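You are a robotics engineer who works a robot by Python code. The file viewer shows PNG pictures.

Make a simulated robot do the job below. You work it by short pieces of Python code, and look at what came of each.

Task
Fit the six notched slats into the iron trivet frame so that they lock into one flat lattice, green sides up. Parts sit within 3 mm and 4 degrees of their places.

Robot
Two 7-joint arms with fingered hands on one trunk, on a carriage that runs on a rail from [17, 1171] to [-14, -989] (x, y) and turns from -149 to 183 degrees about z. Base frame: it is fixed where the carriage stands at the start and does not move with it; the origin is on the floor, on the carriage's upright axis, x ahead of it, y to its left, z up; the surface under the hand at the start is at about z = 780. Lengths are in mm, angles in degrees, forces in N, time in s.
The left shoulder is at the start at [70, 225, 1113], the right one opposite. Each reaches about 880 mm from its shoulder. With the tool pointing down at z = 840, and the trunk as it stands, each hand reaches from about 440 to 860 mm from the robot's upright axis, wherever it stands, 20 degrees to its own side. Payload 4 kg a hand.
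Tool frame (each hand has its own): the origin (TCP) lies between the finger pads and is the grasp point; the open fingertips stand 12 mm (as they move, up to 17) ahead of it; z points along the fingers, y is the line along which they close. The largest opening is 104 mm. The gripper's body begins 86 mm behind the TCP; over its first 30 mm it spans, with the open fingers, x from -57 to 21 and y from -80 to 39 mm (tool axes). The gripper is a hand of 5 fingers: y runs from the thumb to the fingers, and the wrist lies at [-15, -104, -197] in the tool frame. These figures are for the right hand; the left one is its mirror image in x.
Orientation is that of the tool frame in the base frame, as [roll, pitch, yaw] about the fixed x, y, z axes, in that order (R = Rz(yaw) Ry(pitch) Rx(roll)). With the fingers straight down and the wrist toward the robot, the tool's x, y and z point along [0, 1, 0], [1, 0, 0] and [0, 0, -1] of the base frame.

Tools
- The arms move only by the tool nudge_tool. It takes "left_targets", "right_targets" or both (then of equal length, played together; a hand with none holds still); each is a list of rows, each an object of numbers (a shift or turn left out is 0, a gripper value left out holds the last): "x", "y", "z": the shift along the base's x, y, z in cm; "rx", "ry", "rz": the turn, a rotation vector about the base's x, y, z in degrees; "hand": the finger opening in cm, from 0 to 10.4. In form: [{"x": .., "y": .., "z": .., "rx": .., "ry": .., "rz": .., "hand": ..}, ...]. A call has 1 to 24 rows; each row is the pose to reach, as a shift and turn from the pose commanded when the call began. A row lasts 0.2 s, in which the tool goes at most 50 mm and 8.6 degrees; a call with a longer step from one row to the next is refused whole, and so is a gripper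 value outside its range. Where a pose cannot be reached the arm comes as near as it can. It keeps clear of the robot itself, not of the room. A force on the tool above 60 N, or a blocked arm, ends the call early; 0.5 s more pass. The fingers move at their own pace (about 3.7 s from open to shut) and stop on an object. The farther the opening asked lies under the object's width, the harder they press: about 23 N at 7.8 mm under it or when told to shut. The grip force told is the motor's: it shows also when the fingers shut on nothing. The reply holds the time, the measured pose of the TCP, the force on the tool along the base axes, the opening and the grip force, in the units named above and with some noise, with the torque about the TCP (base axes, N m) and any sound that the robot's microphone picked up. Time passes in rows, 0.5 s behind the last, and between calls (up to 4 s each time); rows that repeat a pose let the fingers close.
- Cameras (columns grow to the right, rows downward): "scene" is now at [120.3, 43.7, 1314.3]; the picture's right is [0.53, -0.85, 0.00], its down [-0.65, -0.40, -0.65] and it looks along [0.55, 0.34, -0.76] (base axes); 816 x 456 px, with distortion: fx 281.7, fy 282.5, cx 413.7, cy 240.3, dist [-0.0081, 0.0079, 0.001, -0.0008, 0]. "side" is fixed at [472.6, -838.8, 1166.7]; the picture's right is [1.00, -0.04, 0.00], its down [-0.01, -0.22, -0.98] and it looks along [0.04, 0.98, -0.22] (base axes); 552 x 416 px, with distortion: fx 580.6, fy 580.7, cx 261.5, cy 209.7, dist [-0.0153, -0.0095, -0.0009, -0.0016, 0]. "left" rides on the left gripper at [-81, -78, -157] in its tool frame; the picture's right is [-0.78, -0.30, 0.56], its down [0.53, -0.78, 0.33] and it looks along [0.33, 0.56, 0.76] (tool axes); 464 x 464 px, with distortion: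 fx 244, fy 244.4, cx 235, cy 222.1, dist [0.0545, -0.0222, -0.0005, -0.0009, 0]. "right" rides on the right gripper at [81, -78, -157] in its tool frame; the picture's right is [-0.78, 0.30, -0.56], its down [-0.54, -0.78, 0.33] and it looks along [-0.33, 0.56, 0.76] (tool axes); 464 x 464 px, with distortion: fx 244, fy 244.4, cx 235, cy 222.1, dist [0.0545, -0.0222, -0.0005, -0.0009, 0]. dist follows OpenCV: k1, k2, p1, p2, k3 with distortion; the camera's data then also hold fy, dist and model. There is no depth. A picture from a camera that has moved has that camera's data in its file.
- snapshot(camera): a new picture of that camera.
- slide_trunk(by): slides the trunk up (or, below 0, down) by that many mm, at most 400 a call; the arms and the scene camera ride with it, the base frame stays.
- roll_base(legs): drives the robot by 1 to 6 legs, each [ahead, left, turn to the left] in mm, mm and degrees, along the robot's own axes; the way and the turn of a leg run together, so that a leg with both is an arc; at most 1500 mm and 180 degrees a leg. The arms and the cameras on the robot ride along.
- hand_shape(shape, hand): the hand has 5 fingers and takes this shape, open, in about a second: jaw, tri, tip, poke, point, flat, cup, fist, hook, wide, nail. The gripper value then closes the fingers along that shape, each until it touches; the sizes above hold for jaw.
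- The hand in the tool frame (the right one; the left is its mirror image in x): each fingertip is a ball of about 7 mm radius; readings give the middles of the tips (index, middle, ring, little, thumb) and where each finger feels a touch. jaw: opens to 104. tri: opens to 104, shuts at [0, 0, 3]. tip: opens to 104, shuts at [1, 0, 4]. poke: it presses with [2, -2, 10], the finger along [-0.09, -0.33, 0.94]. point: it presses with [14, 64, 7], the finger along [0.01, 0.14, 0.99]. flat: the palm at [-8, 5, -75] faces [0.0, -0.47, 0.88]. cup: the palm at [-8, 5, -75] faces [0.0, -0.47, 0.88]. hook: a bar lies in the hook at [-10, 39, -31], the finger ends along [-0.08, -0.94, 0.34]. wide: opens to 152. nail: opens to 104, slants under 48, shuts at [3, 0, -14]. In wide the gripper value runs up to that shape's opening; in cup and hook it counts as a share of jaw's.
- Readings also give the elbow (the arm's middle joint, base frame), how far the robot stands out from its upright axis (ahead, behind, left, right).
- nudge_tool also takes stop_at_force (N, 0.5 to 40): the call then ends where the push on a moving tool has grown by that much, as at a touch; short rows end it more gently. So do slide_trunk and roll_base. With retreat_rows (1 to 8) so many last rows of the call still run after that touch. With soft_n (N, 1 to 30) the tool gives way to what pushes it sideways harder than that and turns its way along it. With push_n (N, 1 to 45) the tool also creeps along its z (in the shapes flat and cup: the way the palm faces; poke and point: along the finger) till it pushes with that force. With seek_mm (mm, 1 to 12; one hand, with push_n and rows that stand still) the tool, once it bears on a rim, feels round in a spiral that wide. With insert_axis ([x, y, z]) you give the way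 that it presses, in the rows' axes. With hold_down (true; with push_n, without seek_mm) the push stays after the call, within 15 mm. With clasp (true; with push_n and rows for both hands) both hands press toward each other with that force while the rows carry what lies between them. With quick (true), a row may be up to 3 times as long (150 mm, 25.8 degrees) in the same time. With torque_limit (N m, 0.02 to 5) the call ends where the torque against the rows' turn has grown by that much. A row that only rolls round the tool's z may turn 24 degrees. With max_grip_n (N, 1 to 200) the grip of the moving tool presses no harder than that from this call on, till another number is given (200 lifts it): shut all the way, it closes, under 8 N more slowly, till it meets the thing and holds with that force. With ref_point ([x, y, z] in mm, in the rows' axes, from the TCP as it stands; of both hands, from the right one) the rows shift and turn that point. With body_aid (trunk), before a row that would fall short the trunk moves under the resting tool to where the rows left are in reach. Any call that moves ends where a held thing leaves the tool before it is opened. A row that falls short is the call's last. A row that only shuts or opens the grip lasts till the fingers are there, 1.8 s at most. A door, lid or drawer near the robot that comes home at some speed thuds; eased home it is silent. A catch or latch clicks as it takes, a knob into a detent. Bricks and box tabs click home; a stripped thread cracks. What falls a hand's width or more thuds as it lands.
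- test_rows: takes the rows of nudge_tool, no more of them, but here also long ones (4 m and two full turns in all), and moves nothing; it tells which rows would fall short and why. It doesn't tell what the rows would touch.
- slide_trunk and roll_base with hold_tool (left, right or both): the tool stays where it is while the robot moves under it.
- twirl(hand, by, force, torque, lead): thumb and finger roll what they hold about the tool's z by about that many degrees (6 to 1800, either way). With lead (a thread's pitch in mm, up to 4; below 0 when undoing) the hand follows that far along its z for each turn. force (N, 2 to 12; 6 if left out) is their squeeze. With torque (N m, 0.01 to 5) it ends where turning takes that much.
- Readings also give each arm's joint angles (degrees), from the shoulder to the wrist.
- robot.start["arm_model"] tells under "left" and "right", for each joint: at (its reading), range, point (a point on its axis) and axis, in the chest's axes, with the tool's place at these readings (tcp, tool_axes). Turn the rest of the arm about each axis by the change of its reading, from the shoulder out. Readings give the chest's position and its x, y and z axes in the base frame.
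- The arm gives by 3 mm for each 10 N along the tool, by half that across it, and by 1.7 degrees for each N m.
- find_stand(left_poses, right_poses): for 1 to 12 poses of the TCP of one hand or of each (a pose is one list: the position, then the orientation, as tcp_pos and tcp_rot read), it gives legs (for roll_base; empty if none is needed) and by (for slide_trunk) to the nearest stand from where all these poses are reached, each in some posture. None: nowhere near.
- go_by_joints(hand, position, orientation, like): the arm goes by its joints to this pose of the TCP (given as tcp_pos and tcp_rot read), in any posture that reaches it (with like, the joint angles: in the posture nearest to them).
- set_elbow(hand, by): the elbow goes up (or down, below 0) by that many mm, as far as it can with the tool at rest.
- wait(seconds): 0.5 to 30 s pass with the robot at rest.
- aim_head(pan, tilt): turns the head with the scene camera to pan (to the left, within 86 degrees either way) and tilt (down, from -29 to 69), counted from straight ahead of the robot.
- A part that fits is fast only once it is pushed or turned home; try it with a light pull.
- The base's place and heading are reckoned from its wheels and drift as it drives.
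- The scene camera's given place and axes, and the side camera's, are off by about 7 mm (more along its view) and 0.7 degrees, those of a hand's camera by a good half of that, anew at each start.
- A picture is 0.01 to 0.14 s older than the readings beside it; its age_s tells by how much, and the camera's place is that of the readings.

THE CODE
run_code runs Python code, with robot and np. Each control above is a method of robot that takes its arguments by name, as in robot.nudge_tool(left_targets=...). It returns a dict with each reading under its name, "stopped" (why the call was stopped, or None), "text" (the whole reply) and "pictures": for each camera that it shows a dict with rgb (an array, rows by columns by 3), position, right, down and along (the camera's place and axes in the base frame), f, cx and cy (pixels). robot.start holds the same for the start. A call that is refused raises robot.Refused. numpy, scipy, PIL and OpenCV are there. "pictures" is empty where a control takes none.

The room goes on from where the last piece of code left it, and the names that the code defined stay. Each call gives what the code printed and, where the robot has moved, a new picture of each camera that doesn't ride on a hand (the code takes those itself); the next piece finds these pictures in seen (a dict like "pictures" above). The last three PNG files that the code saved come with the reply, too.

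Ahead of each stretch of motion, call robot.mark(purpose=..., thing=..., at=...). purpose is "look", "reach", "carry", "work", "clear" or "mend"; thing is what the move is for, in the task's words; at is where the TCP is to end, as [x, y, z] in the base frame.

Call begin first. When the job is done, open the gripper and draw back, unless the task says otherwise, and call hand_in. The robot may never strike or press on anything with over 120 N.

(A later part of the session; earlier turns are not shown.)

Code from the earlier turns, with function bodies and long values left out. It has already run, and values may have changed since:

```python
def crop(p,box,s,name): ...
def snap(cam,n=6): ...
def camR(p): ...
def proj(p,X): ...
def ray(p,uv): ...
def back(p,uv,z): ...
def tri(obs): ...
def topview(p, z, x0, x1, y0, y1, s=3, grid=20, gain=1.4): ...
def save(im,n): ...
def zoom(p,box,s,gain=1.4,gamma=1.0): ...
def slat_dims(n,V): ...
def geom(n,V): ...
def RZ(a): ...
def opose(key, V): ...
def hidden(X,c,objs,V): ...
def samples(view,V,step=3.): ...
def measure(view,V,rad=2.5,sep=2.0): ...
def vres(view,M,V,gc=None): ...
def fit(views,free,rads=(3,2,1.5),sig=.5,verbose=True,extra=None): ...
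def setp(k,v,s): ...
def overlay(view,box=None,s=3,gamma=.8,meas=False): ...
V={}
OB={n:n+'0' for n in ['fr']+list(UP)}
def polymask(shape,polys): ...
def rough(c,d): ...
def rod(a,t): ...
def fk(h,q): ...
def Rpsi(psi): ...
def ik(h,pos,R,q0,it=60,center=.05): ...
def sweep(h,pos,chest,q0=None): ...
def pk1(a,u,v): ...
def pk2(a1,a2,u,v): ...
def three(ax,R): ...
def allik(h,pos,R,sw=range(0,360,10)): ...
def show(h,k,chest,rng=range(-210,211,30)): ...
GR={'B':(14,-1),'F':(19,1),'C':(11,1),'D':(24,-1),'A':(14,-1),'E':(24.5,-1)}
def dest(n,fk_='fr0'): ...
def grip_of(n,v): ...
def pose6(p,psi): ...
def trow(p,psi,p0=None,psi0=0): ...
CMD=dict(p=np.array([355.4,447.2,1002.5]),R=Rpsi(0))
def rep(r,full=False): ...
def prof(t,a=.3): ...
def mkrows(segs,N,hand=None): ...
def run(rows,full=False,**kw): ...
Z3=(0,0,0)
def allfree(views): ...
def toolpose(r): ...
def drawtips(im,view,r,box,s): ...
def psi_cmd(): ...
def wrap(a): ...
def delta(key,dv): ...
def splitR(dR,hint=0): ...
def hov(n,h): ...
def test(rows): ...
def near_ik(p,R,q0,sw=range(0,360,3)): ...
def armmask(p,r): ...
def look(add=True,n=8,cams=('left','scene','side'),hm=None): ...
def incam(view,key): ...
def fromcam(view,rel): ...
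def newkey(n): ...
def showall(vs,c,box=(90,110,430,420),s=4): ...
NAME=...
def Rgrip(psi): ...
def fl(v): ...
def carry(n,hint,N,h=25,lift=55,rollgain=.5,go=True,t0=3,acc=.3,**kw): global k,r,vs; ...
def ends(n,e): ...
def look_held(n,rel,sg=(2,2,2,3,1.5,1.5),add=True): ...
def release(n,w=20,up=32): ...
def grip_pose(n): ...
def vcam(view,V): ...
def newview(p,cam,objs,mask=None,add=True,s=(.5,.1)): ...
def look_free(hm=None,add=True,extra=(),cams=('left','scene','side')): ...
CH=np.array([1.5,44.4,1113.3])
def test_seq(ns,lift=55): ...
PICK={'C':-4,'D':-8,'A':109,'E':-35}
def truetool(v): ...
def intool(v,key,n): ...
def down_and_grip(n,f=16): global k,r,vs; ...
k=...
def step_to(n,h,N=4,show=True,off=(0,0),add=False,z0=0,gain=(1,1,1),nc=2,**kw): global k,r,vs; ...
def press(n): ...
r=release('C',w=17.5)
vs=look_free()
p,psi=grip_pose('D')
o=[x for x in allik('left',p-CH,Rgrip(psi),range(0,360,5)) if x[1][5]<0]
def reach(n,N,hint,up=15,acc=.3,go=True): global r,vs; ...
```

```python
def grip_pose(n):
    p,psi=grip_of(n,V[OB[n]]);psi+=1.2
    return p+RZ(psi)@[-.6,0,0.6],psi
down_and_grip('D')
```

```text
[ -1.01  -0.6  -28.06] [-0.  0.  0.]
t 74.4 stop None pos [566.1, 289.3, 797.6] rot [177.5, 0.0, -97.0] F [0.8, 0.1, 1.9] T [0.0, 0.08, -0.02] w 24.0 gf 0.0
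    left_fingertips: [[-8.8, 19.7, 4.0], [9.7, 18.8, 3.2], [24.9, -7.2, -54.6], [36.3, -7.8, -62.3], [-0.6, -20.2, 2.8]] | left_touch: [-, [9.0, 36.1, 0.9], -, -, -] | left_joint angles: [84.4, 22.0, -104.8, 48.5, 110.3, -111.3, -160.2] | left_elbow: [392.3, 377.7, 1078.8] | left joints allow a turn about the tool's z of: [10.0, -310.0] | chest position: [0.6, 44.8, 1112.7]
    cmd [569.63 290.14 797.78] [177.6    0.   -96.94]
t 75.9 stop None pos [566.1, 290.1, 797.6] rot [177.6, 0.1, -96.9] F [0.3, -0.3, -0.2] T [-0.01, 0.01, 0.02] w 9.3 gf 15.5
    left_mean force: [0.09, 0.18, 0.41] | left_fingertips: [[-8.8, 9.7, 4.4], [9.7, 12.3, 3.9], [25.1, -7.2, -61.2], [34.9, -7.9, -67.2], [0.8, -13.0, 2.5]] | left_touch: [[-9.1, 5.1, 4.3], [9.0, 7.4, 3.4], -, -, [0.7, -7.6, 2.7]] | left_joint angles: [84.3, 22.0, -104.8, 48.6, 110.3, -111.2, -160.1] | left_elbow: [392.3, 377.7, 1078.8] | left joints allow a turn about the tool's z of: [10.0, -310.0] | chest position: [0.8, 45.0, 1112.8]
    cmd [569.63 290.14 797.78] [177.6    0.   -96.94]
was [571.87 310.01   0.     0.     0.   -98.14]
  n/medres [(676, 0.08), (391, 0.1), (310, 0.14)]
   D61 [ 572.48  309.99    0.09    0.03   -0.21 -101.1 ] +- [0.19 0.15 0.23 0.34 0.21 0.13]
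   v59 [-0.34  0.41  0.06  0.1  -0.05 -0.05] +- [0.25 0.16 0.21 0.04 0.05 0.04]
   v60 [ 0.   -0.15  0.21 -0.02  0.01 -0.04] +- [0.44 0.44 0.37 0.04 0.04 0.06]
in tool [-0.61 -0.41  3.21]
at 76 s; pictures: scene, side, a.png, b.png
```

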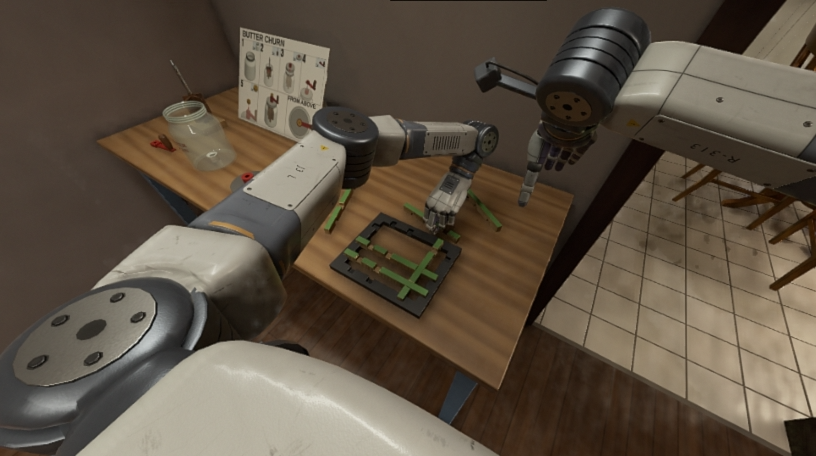

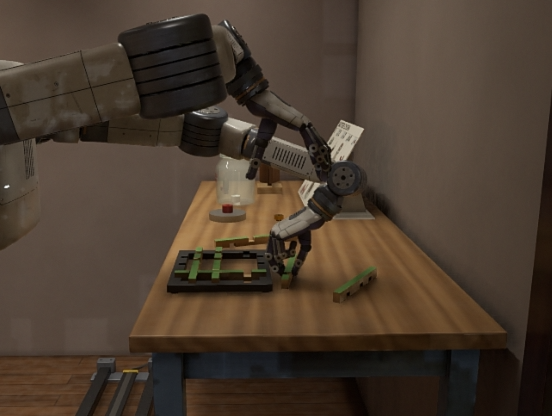

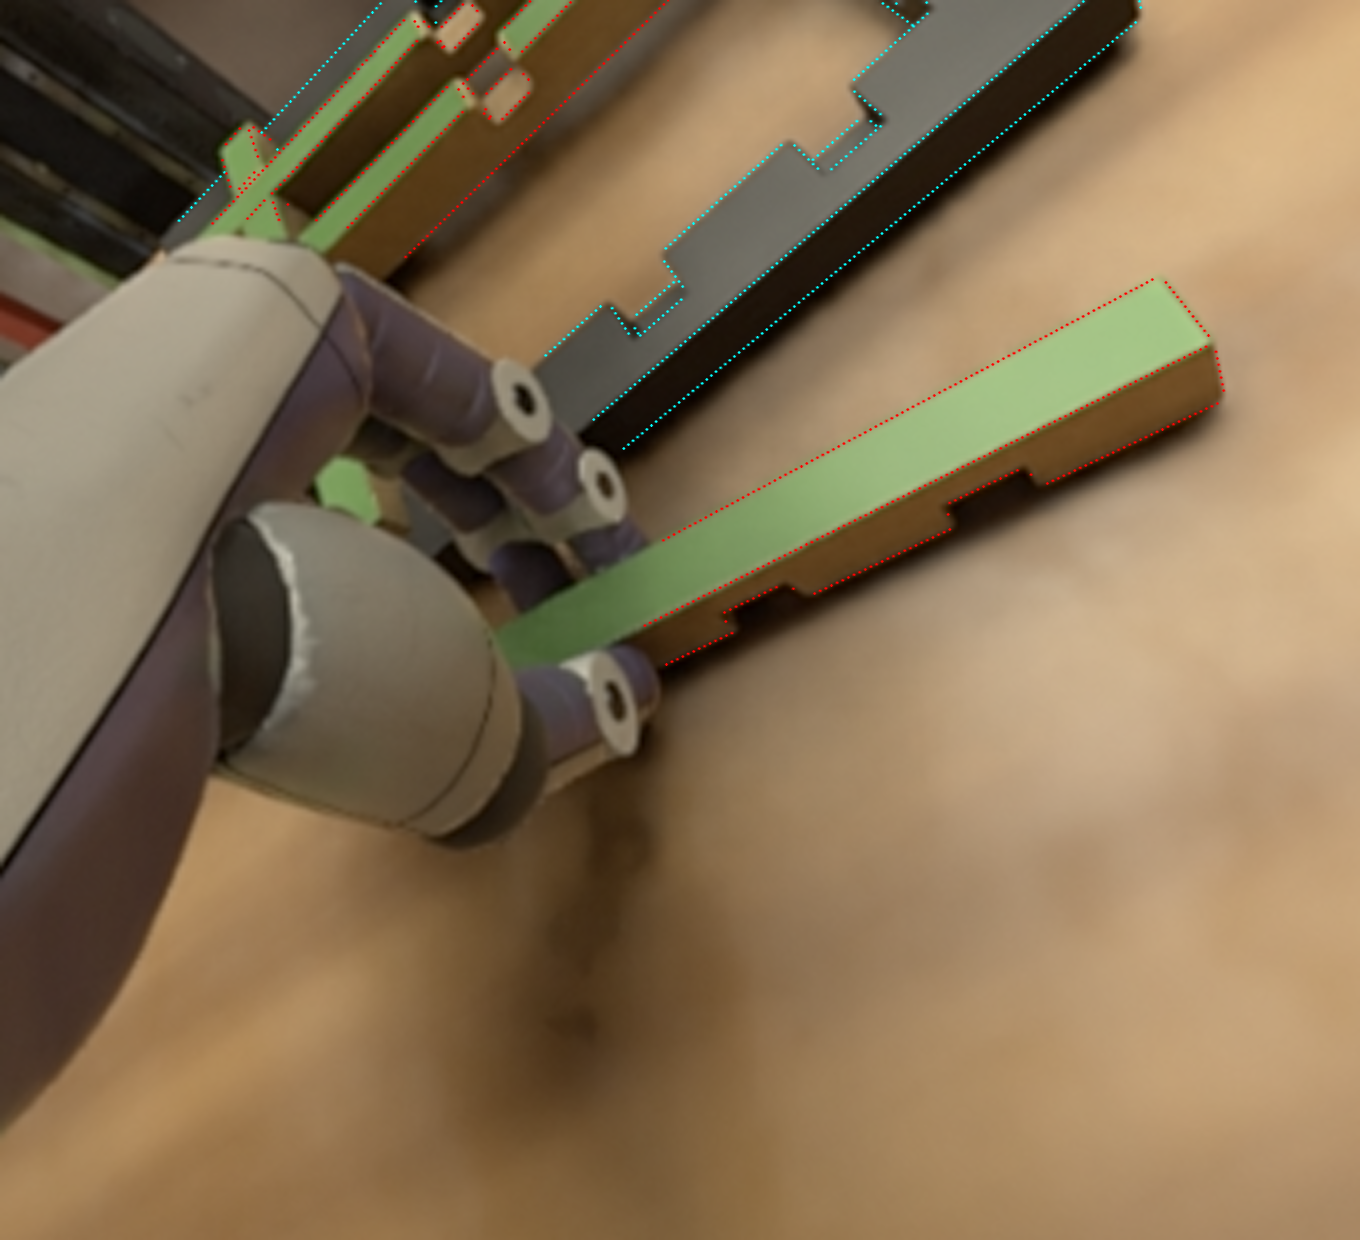

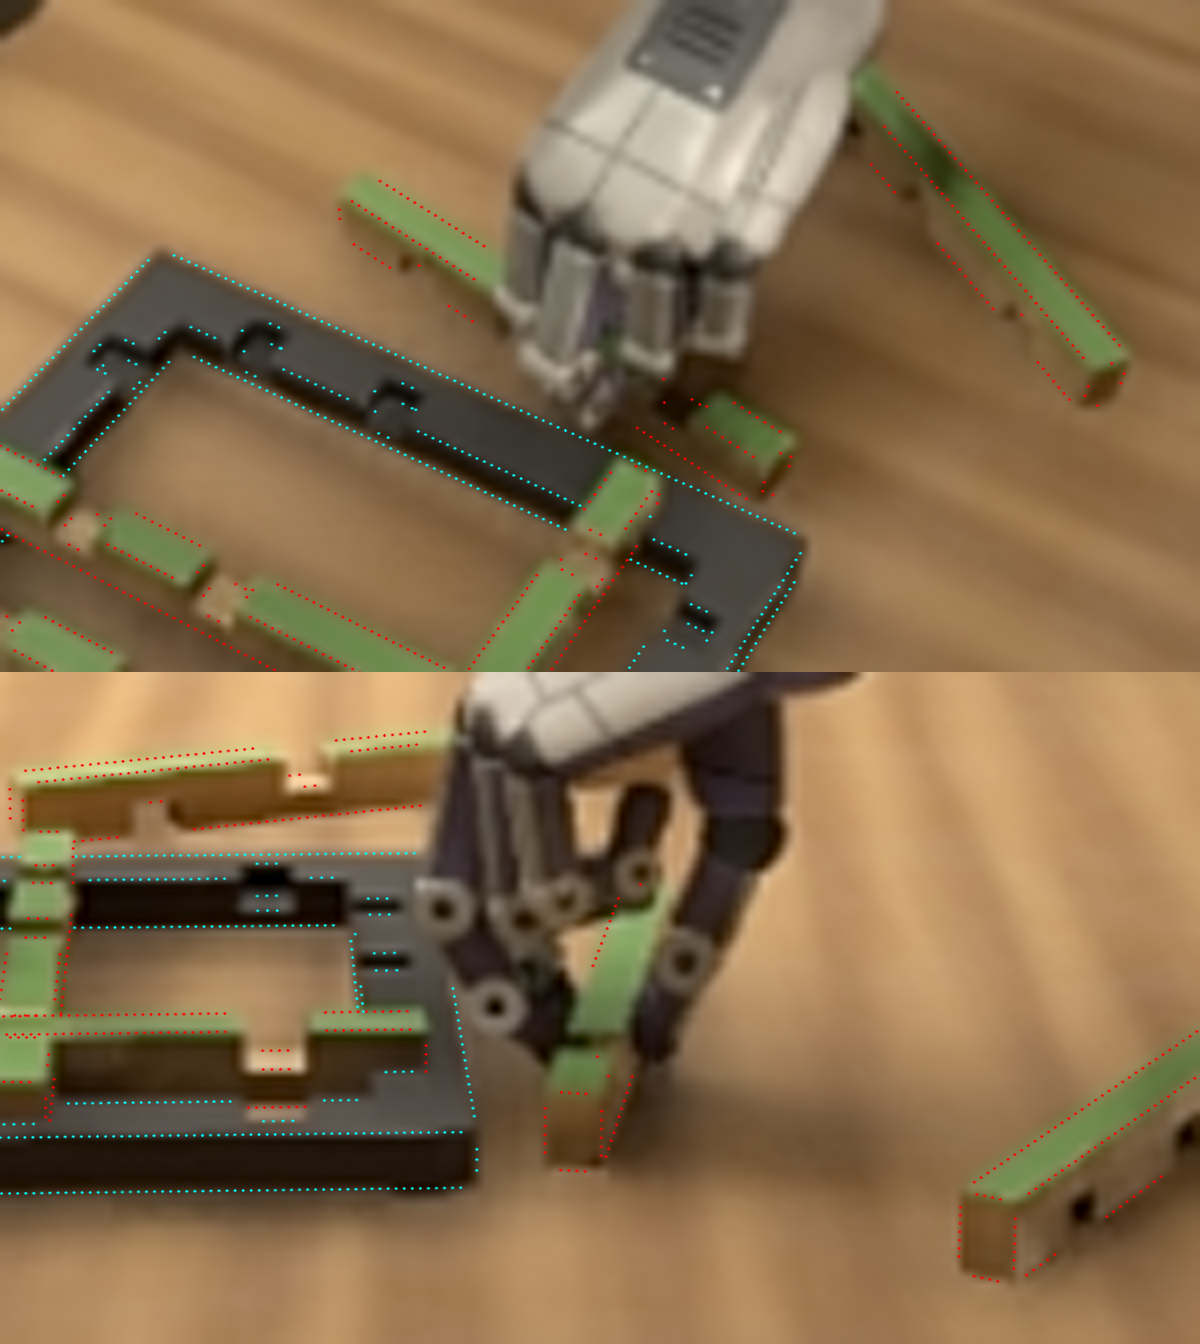

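```python
carry('D',98,22,h=26,lift=58,acc=.25)
```

```text
[-117.05   94.3    34.56] [ 0.21 -0.03  0.  ] 101.10497261680842
every row is in reach
t 80.7 stop None pos [449.9, 384.0, 832.9] rot [177.5, 0.3, 4.0] F [0.6, 0.1, -0.1] T [-0.04, -0.01, 0.0] w 9.0 gf 16.3
    left_fingertips: [[-8.8, 9.7, 4.4], [9.0, 11.3, 3.4], [25.2, -4.8, -65.9], [36.4, -5.1, -71.1], [-0.5, -13.0, 3.0]] | left_touch: [[-9.1, 6.2, 4.4], [9.1, 6.8, 3.4], -, -, [0.6, -8.0, 3.5]] | left_joint angles: [85.2, 77.4, -99.6, 99.3, 126.5, -62.7, -78.2] | left_elbow: [164.6, 597.8, 1102.4] | left joints allow a turn about the tool's z of: [130.0, -200.0] | chest position: [0.7, 45.0, 1113.2]
    cmd [451.23 384.13 831.62] [177.6    0.21   4.16]
pred [429.72 383.99  35.82  -0.08  -0.04  -0.19]
  n/medres [(920, 0.1), (415, 0.09), (314, 0.15)]
   D62 [430.78 384.21  34.22   0.94  -1.57   0.28] +- [0.16 0.23 0.38 0.34 0.39 0.21]
   v61 [ 0.03  0.79  1.    0.03 -0.   -0.06] +- [0.24 0.14 0.07 0.03 0.05 0.03]
   placed B [-0.19  0.06  0.19  0.17  0.03 -0.11]
   placed F [ 0.04 -0.04  0.29 -0.04 -0.04  0.14]
   placed C [ 0.43 -0.47  0.1   0.01  0.06 -0.  ]
err [ 0.21 -0.16 25.5   0.94 -1.57  0.27]
at 81 s; pictures: scene, side, a.png, b.png
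```

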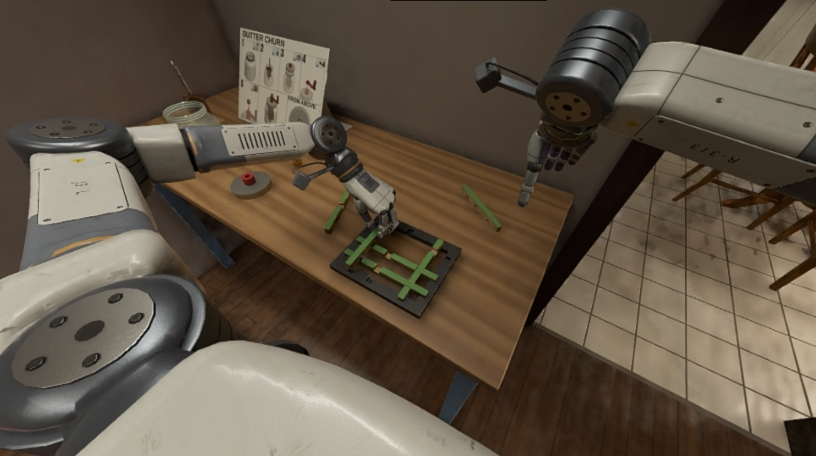

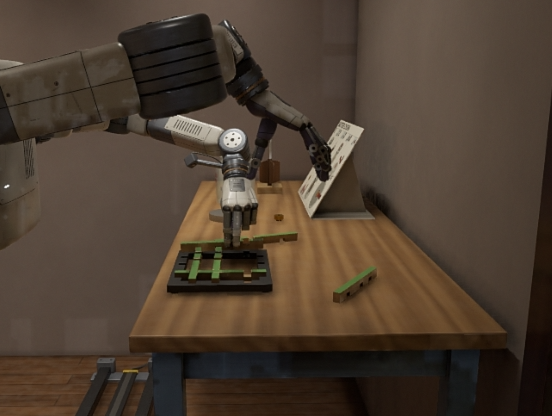

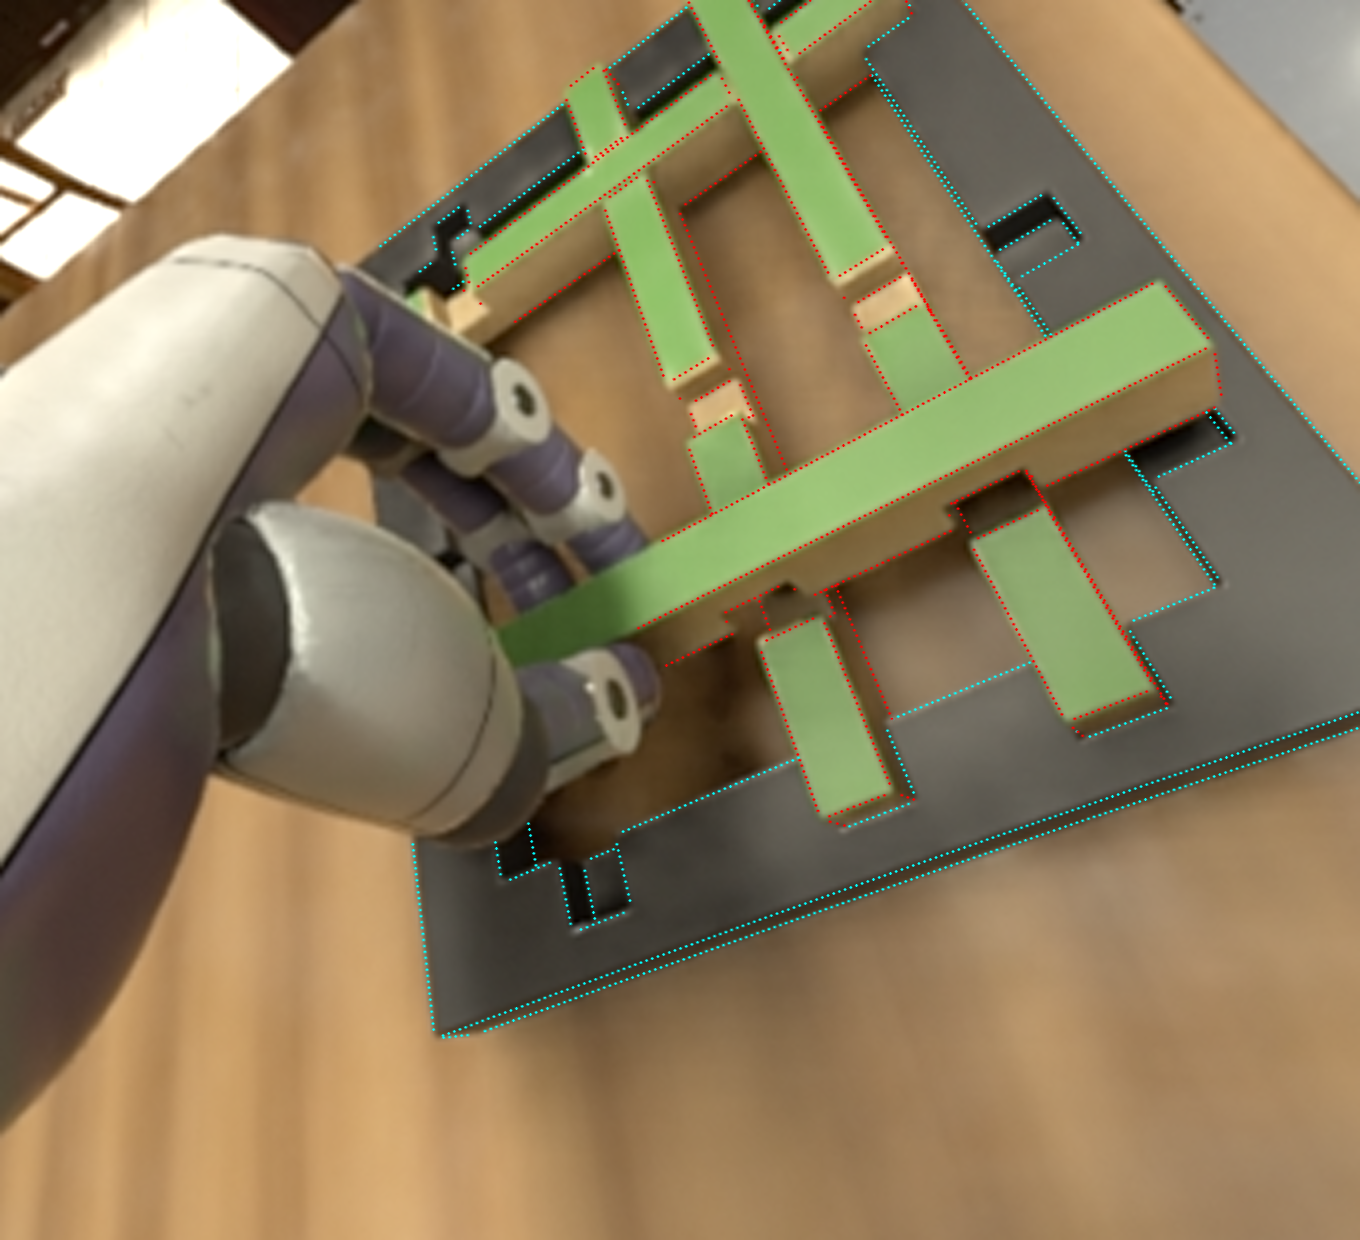

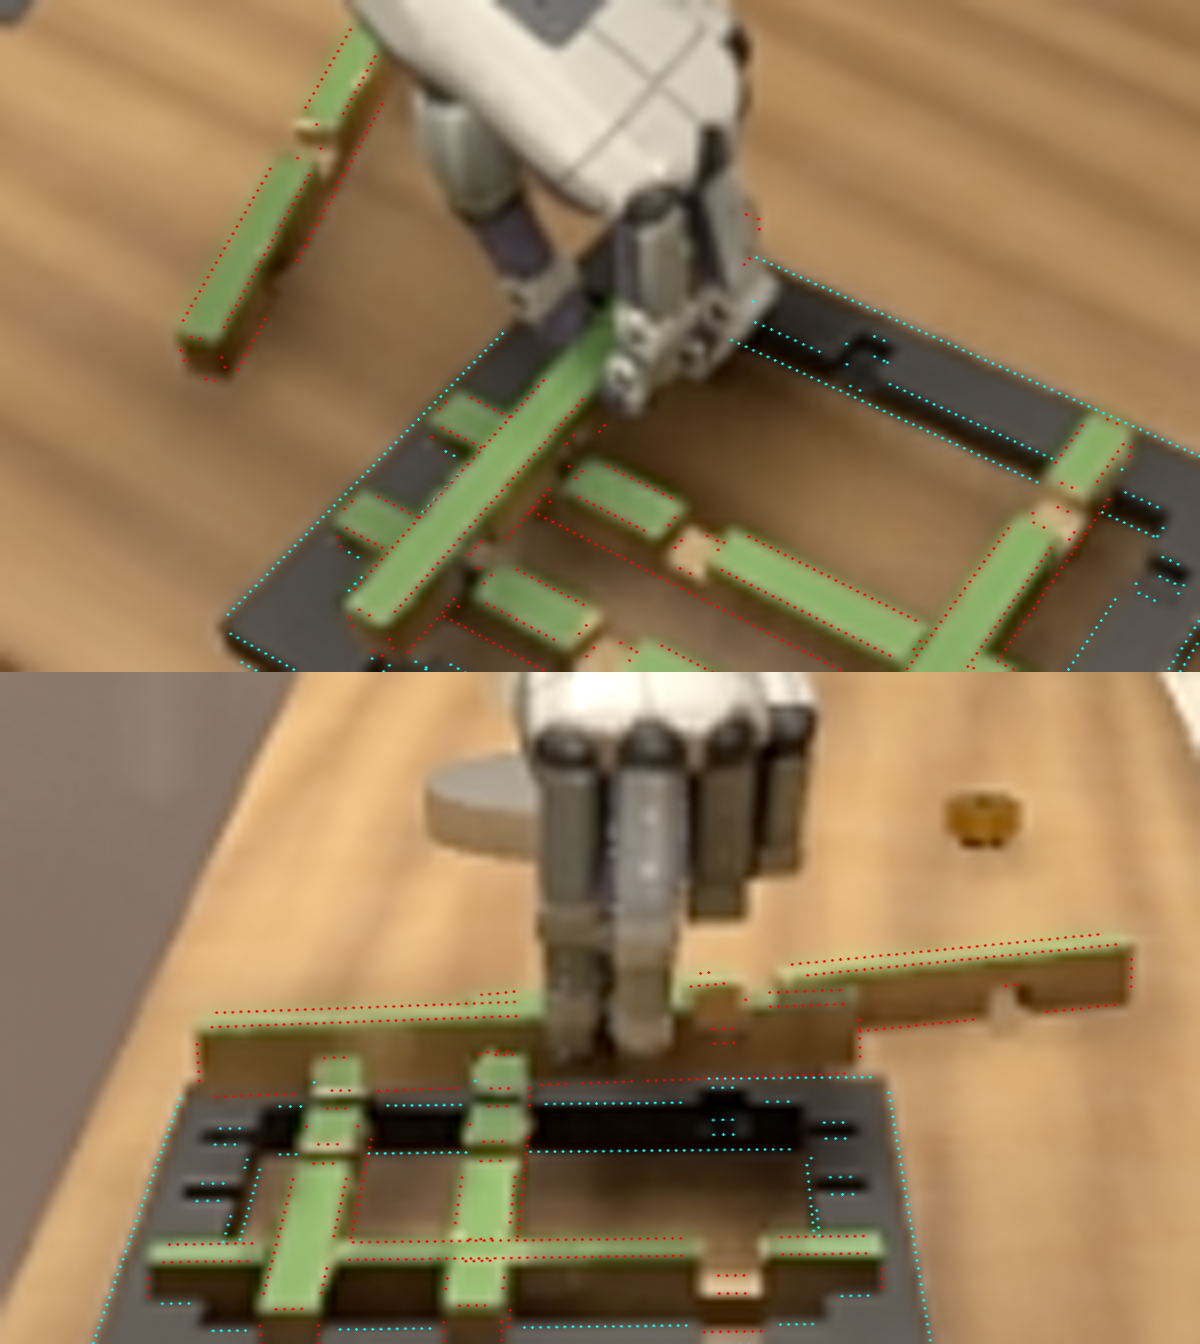

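```python
def ends(n,e):
    L=slat_dims(n,V)[0]/2;lat,lon=(e[0],e[1]) if n in 'ABC' else (e[1],e[0]);t=np.radians(e[5])*L;u=np.radians(e[4])*L
    print('end side errors',round(lat-t,2),round(lat+t,2),'along',round(lon,2),'end heights',round(e[2]+u,1),round(e[2]-u,1));return max(abs(lat-t),abs(lat+t),abs(lon))
e=step_to('D',12.3,6,z0=.5,gain=(.6,.65,.5),stop_at_force=3,add=True);ends('D',e)
```

```text
move [  0.09   0.27 -13.56] [-0.57  1.02 -0.15]
t 82.2 stop None pos [450.5, 383.9, 817.0] rot [176.9, 1.3, 3.9] F [0.3, 0.2, 1.0] T [0.02, -0.01, -0.01] w 8.9 gf 15.9
    left_fingertips: [[-8.8, 9.7, 4.4], [7.7, 11.7, 3.3], [25.2, -4.8, -65.9], [36.4, -5.1, -71.1], [-0.7, -12.8, 2.0]] | left_touch: [[-9.3, 5.3, 3.9], [8.0, 6.8, 2.8], -, -, [-1.6, -7.9, 3.5]] | left_joint angles: [83.3, 76.5, -99.9, 97.6, 127.7, -62.3, -79.9] | left_elbow: [168.6, 596.1, 1099.1] | left joints allow a turn about the tool's z of: [130.0, -200.0] | chest position: [0.7, 45.0, 1113.2]
    cmd [451.24 384.14 818.12] [177.11   1.27   4.01]
pred [429.38 384.59  21.68   0.13  -0.56   0.43]
  n/medres [(973, 0.11), (414, 0.09), (317, 0.15)]
   D66 [429.24 384.52  21.95   0.84   0.13   0.27] +- [0.15 0.19 0.28 0.33 0.3  0.17]
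   v63 [-0.6   0.33  0.59 -0.03 -0.1  -0.12] +- [0.23 0.12 0.07 0.03 0.05 0.03]
   placed B [-0.14 -0.11  0.26  0.17  0.01 -0.05]
   placed F [ 0.03 -0.09  0.24 -0.16 -0.05  0.12]
   placed C [ 0.47 -0.21  0.1   0.06 -0.    0.01]
err [-1.34  0.15 13.23  0.84  0.13  0.27]
end side errors -0.28 0.57 along -1.34 end heights 13.4 13.0
at 82 s; pictures: scene, side, a.png, b.png
```

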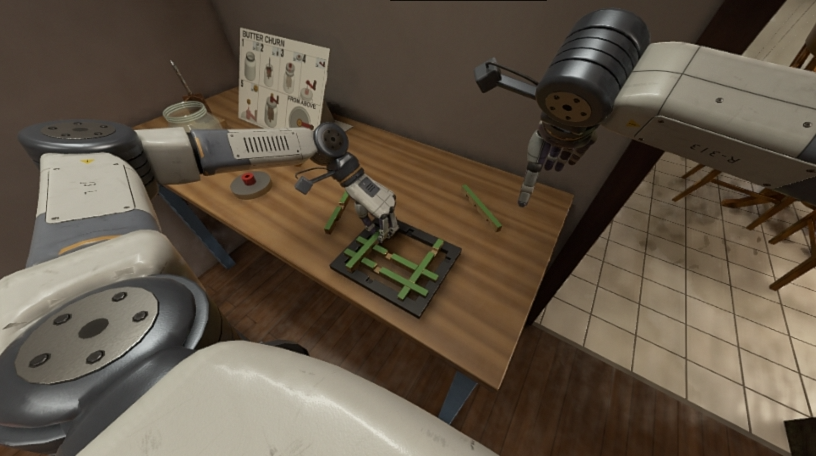

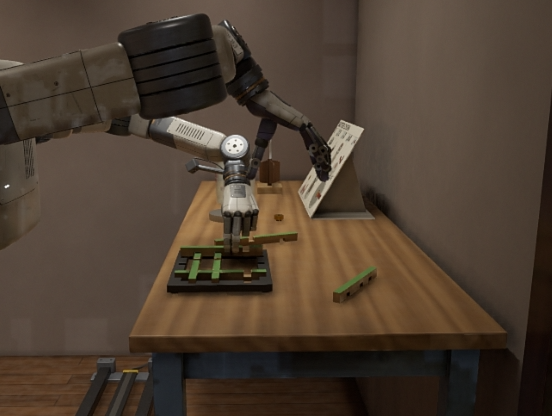

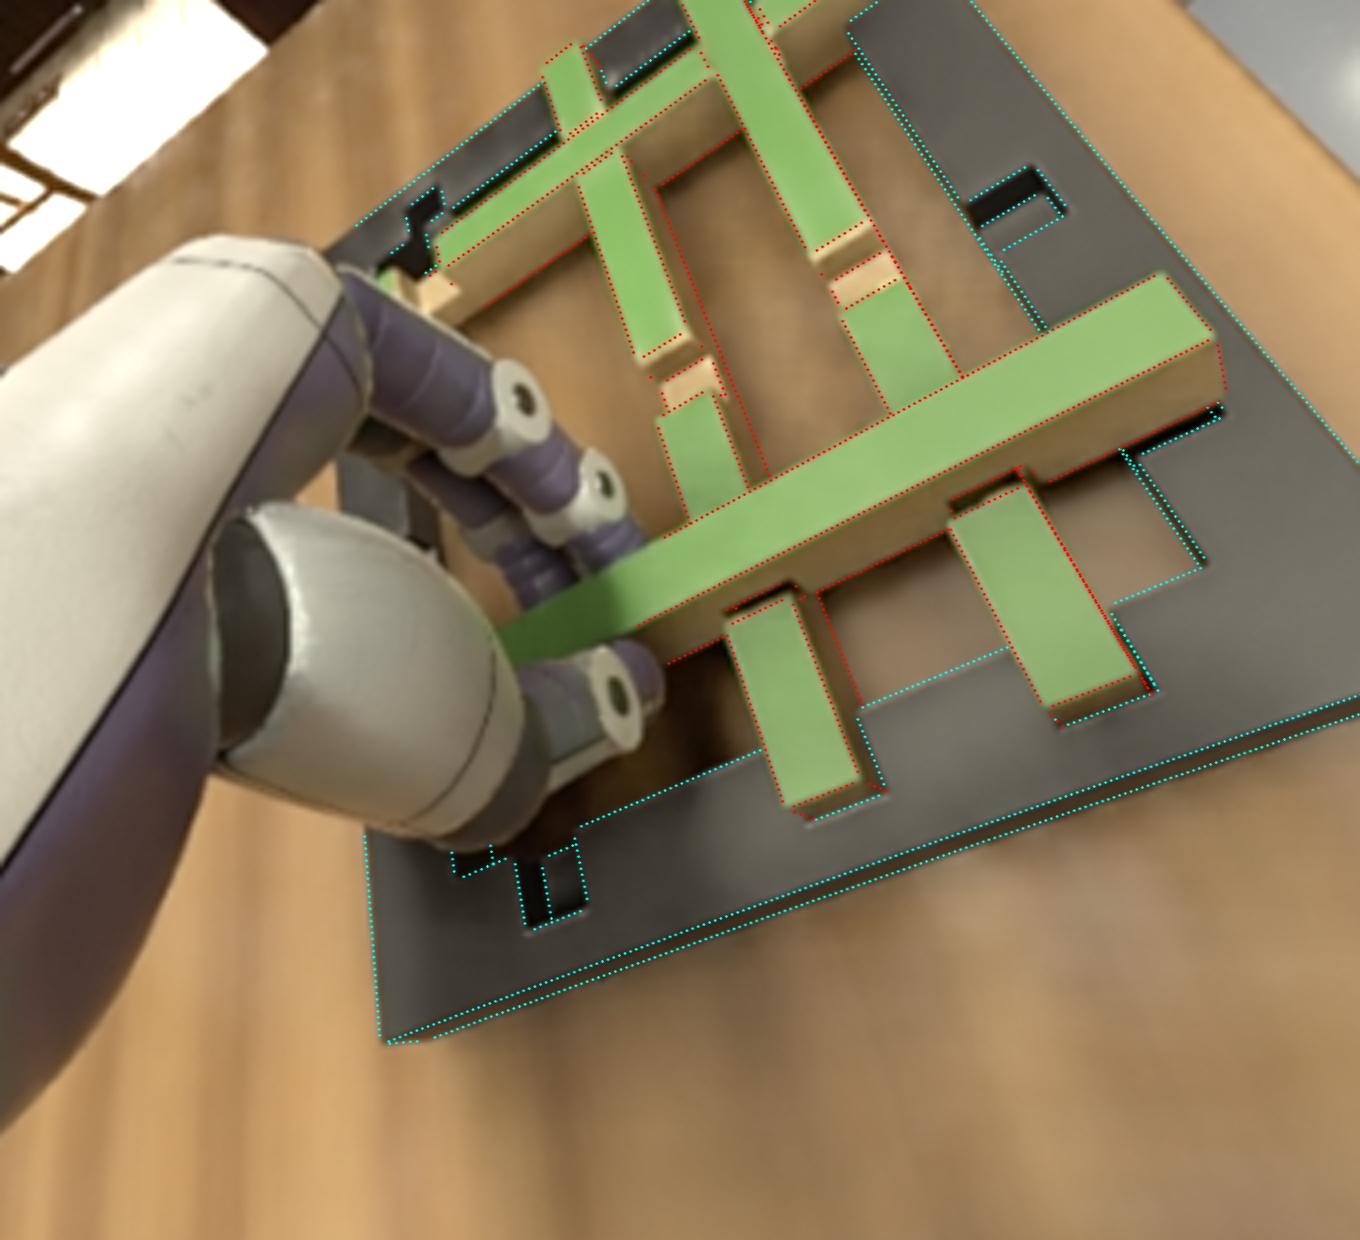

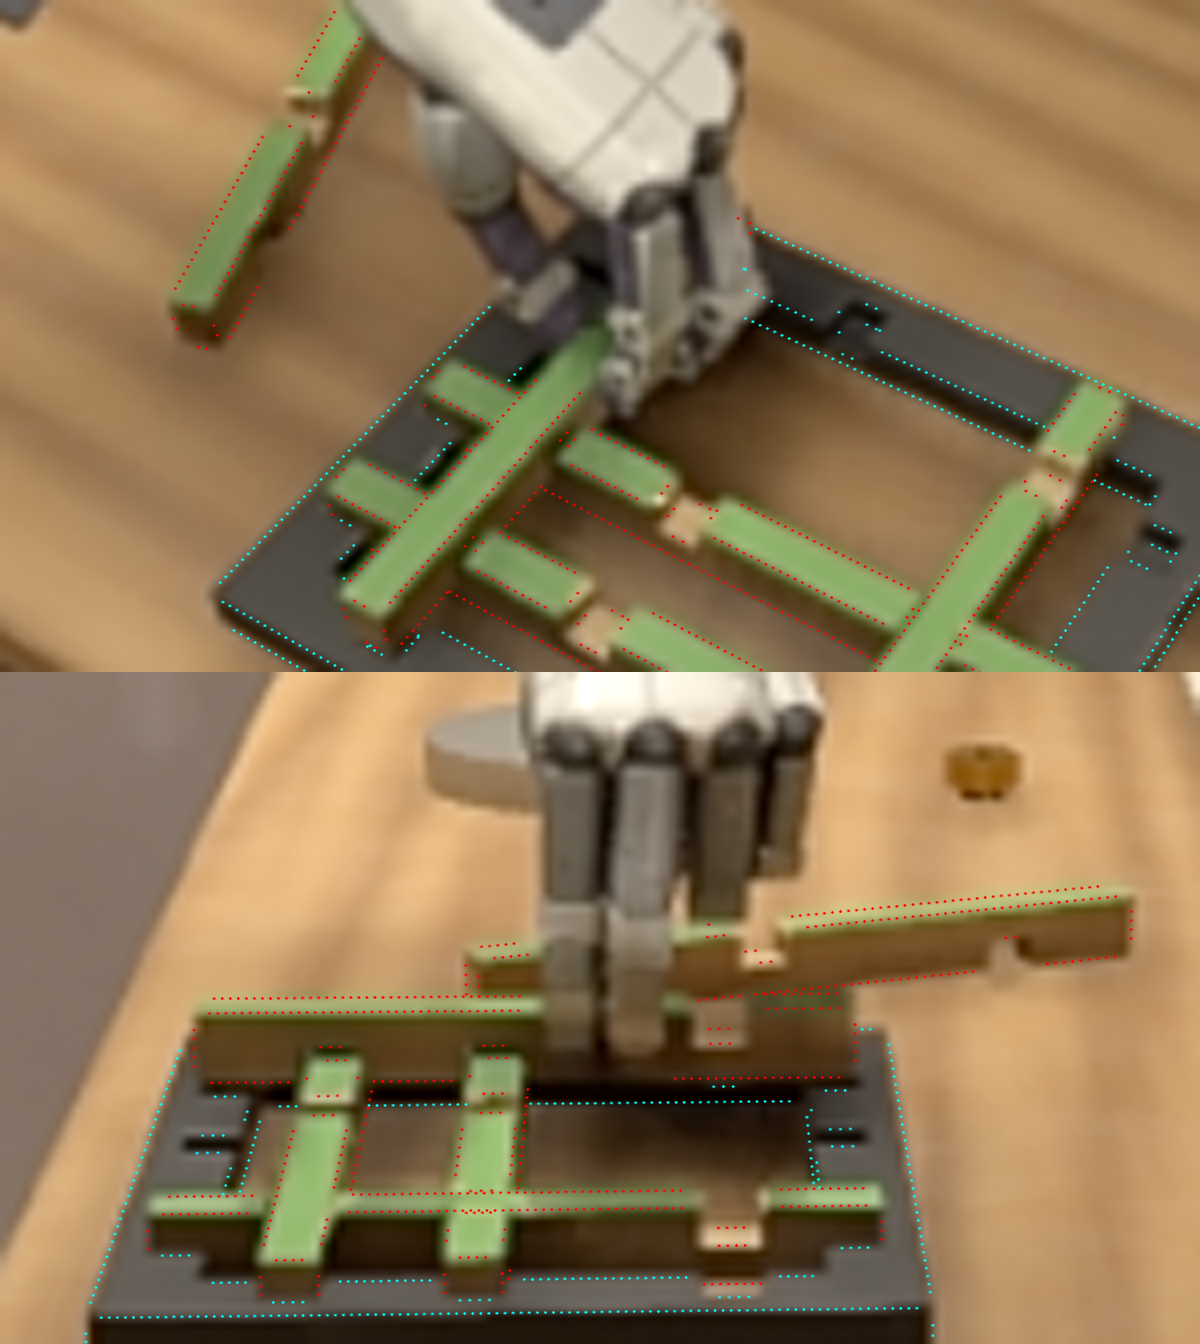

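```python
e=step_to('D',10.8,3,off=(-.15,0),gain=(0,0,.7),stop_at_force=3)
if ends('D',e)<.65:
    e=step_to('D',6.5,4,off=(e[0]*.4,e[1]*.4),gain=(0,0,.6),stop_at_force=3);ends('D',e)
```

```text
move [ 1.19 -0.22 -2.43] [-0.    0.   -0.19]
t 83.2 stop None pos [450.3, 383.1, 815.6] rot [176.9, 1.3, 3.9] F [-0.1, 1.1, 0.1] T [-0.03, 0.0, 0.01] w 8.9 gf 16.4
    left_fingertips: [[-8.8, 9.7, 4.4], [7.7, 11.7, 3.3], [25.2, -4.8, -65.9], [36.4, -5.1, -71.1], [-0.7, -12.8, 2.0]] | left_touch: [[-8.5, 5.8, 3.7], [7.8, 7.1, 3.0], -, -, [-0.3, -8.1, 3.3]] | left_joint angles: [83.0, 76.3, -99.9, 97.5, 127.7, -62.0, -80.1] | left_elbow: [171.2, 595.8, 1098.1] | left joints allow a turn about the tool's z of: [130.0, -200.0] | chest position: [0.8, 45.1, 1113.2]
    cmd [451.86 384.09 816.  ] [177.11   1.27   3.82]
pred [428.78 383.8   20.12   0.82   0.12   0.39]
  n/medres [(973, 0.1), (410, 0.1), (302, 0.15)]
   D70 [429.49 384.28  19.6    0.75   0.21  -0.  ] +- [0.16 0.19 0.3  0.33 0.31 0.17]
   v65 [-0.36  1.05  0.53 -0.05 -0.1  -0.11] +- [0.22 0.12 0.07 0.03 0.05 0.03]
   placed B [-0.1  -0.17  0.25  0.22  0.01 -0.07]
   placed F [ 0.04 -0.16  0.22 -0.16 -0.05  0.12]
   placed C [ 0.45 -0.26  0.08  0.05  0.02 -0.  ]
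err [-1.08 -0.09 10.87  0.75  0.21 -0.  ]
end side errors -0.08 -0.09 along -1.08 end heights 11.2 10.5
at 83 s; pictures: scene, side, a.png, b.png
```

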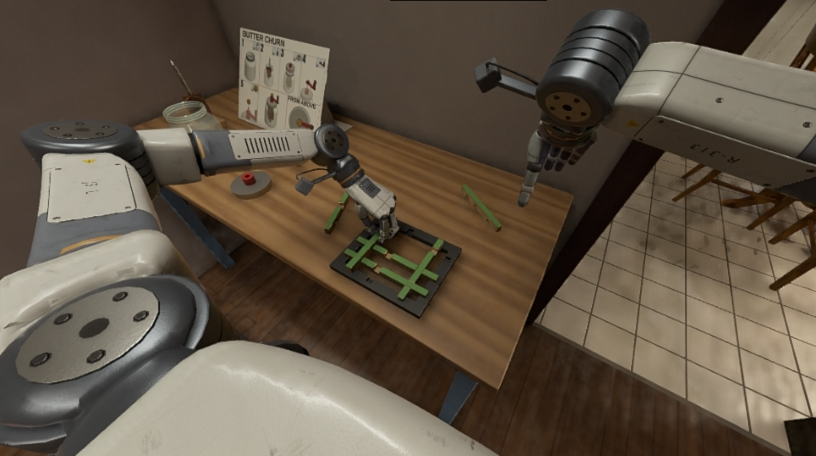

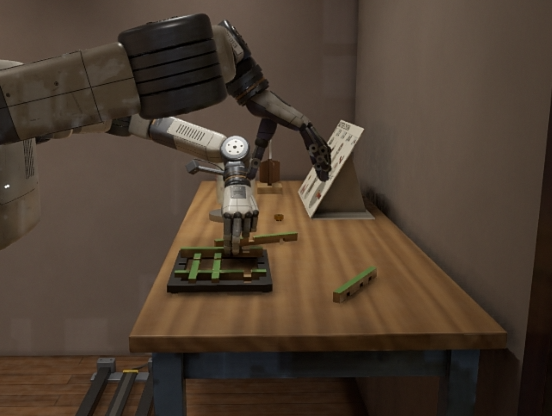

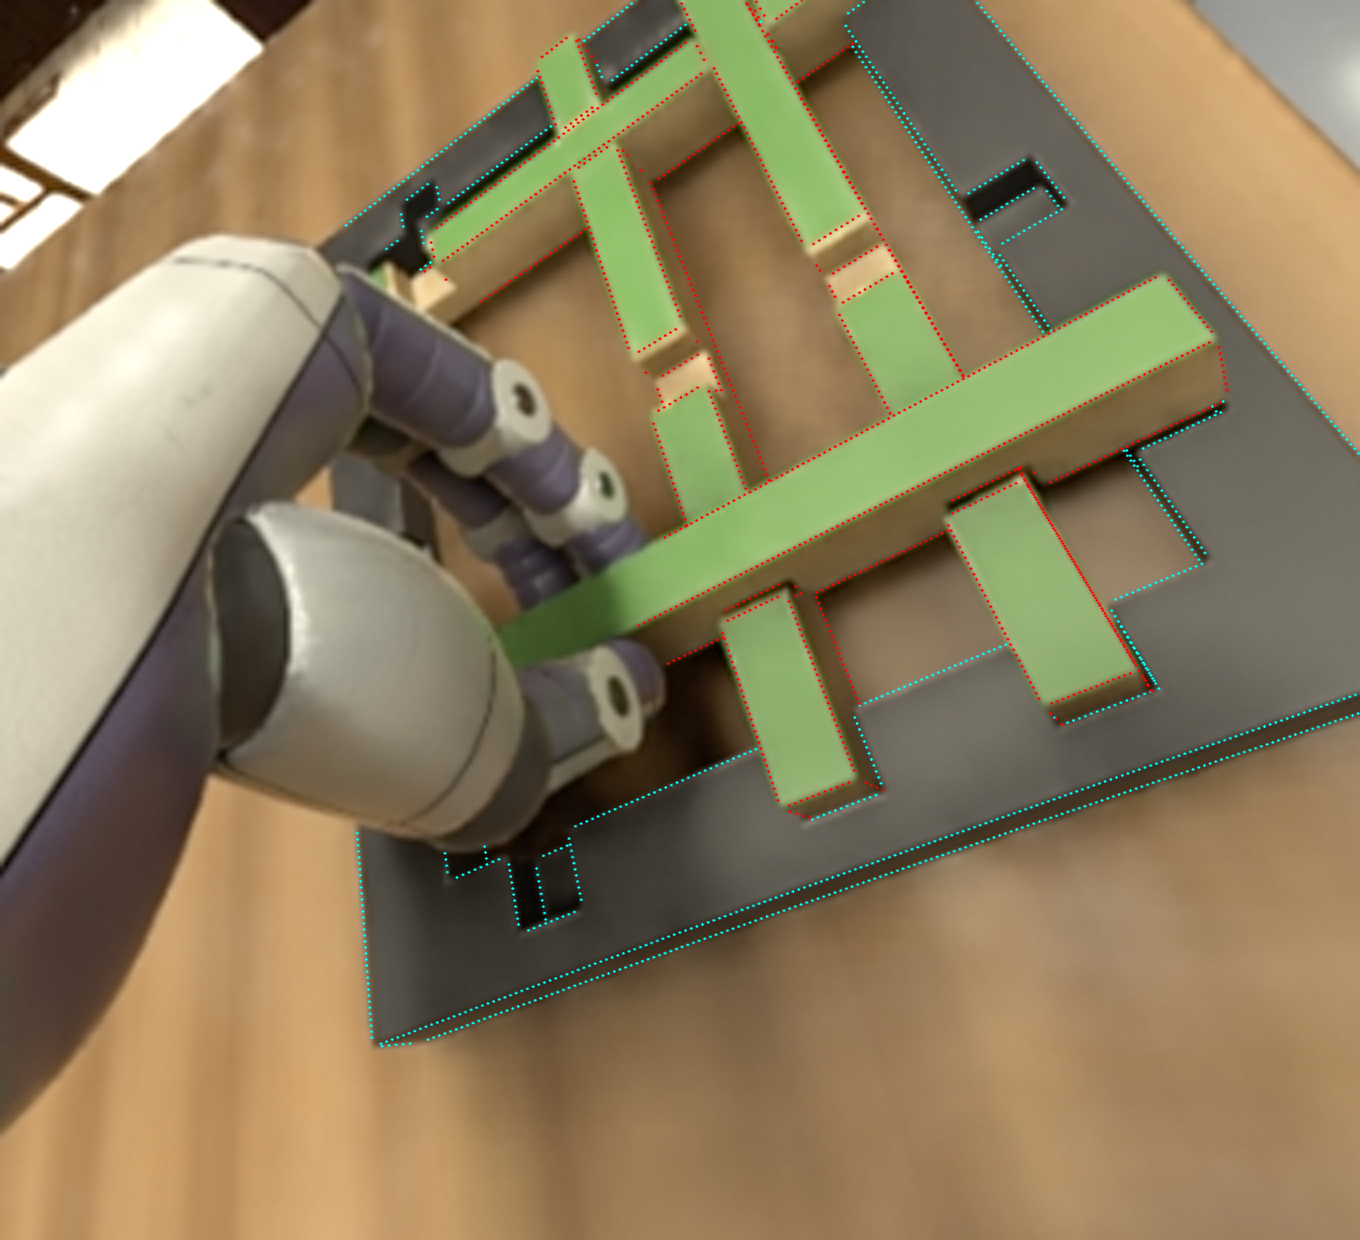

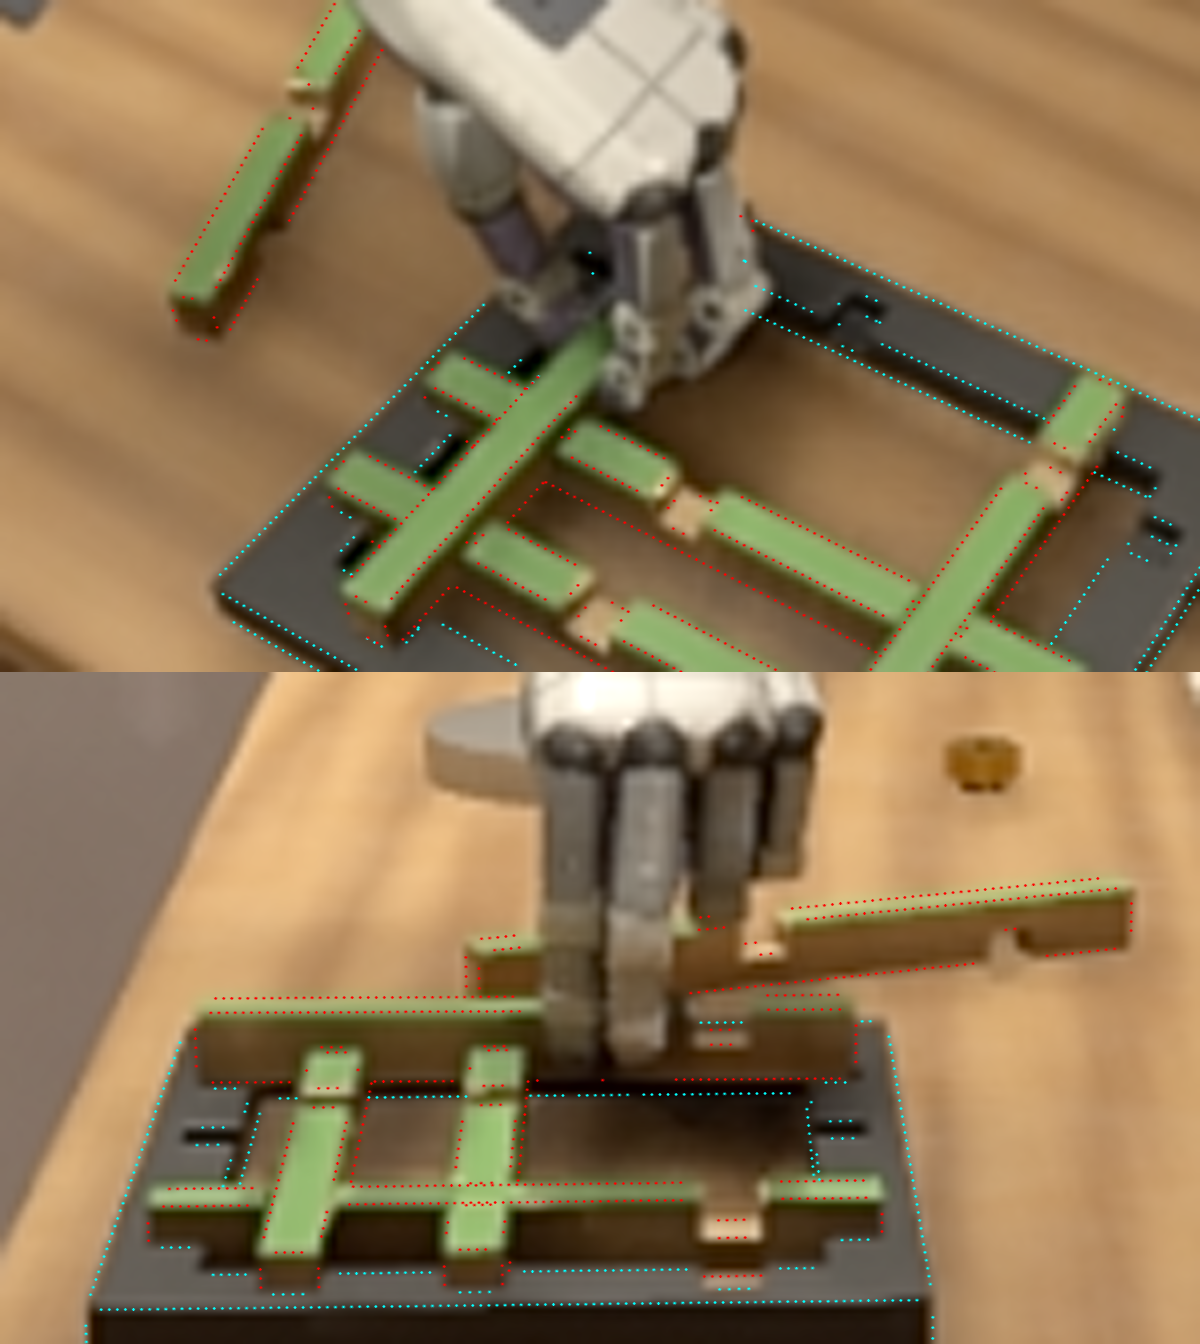

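```python
e=step_to('D',7,5,z0=1.5,off=(0.05,0),gain=(0,0,0),stop_at_force=3);ends('D',e)
```

```text
move [ 1.13  0.09 -3.87] [0. 0. 0.]
t 84.7 stop None pos [451.8, 384.6, 812.0] rot [176.9, 1.3, 3.9] F [0.2, 0.5, 0.2] T [0.0, 0.01, 0.02] w 8.9 gf 16.7
    left_fingertips: [[-9.7, 10.1, 4.5], [7.5, 11.4, 3.0], [25.2, -4.8, -65.9], [36.4, -5.1, -71.1], [-0.7, -13.4, 2.8]] | left_touch: [[-10.6, 4.6, 4.3], [7.8, 7.0, 3.1], -, -, [-0.7, -7.8, 3.4]] | left_joint angles: [82.5, 76.0, -99.9, 96.9, 127.8, -61.7, -80.7] | left_elbow: [172.7, 595.0, 1097.7] | left joints allow a turn about the tool's z of: [130.0, -200.0] | chest position: [0.6, 44.9, 1113.2]
    cmd [452.03 384.07 812.03] [177.11   1.27   3.82]
pred [430.77 384.98  15.82   0.69   0.18   0.03]
  n/medres [(967, 0.11), (416, 0.1), (297, 0.14)]
   D74 [431.26 384.94  15.52  -0.36  -1.7   -0.  ] +- [0.17 0.23 0.36 0.39 0.35 0.2 ]
   v67 [-0.57 -0.12 -0.03  0.03 -0.05 -0.  ] +- [0.22 0.12 0.07 0.03 0.05 0.03]
   placed B [ 0.18  0.12  0.23  0.18  0.   -0.01]
   placed F [ 0.07 -0.09  0.21 -0.14 -0.05  0.13]
   placed C [ 0.47  0.14  0.07  0.07 -0.02 -0.02]
err [ 0.68  0.57  6.8  -0.36 -1.7  -0.  ]
end side errors 0.57 0.57 along 0.68 end heights 4.1 9.5
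at 85 s; pictures: scene, side, a.png, b.png
```

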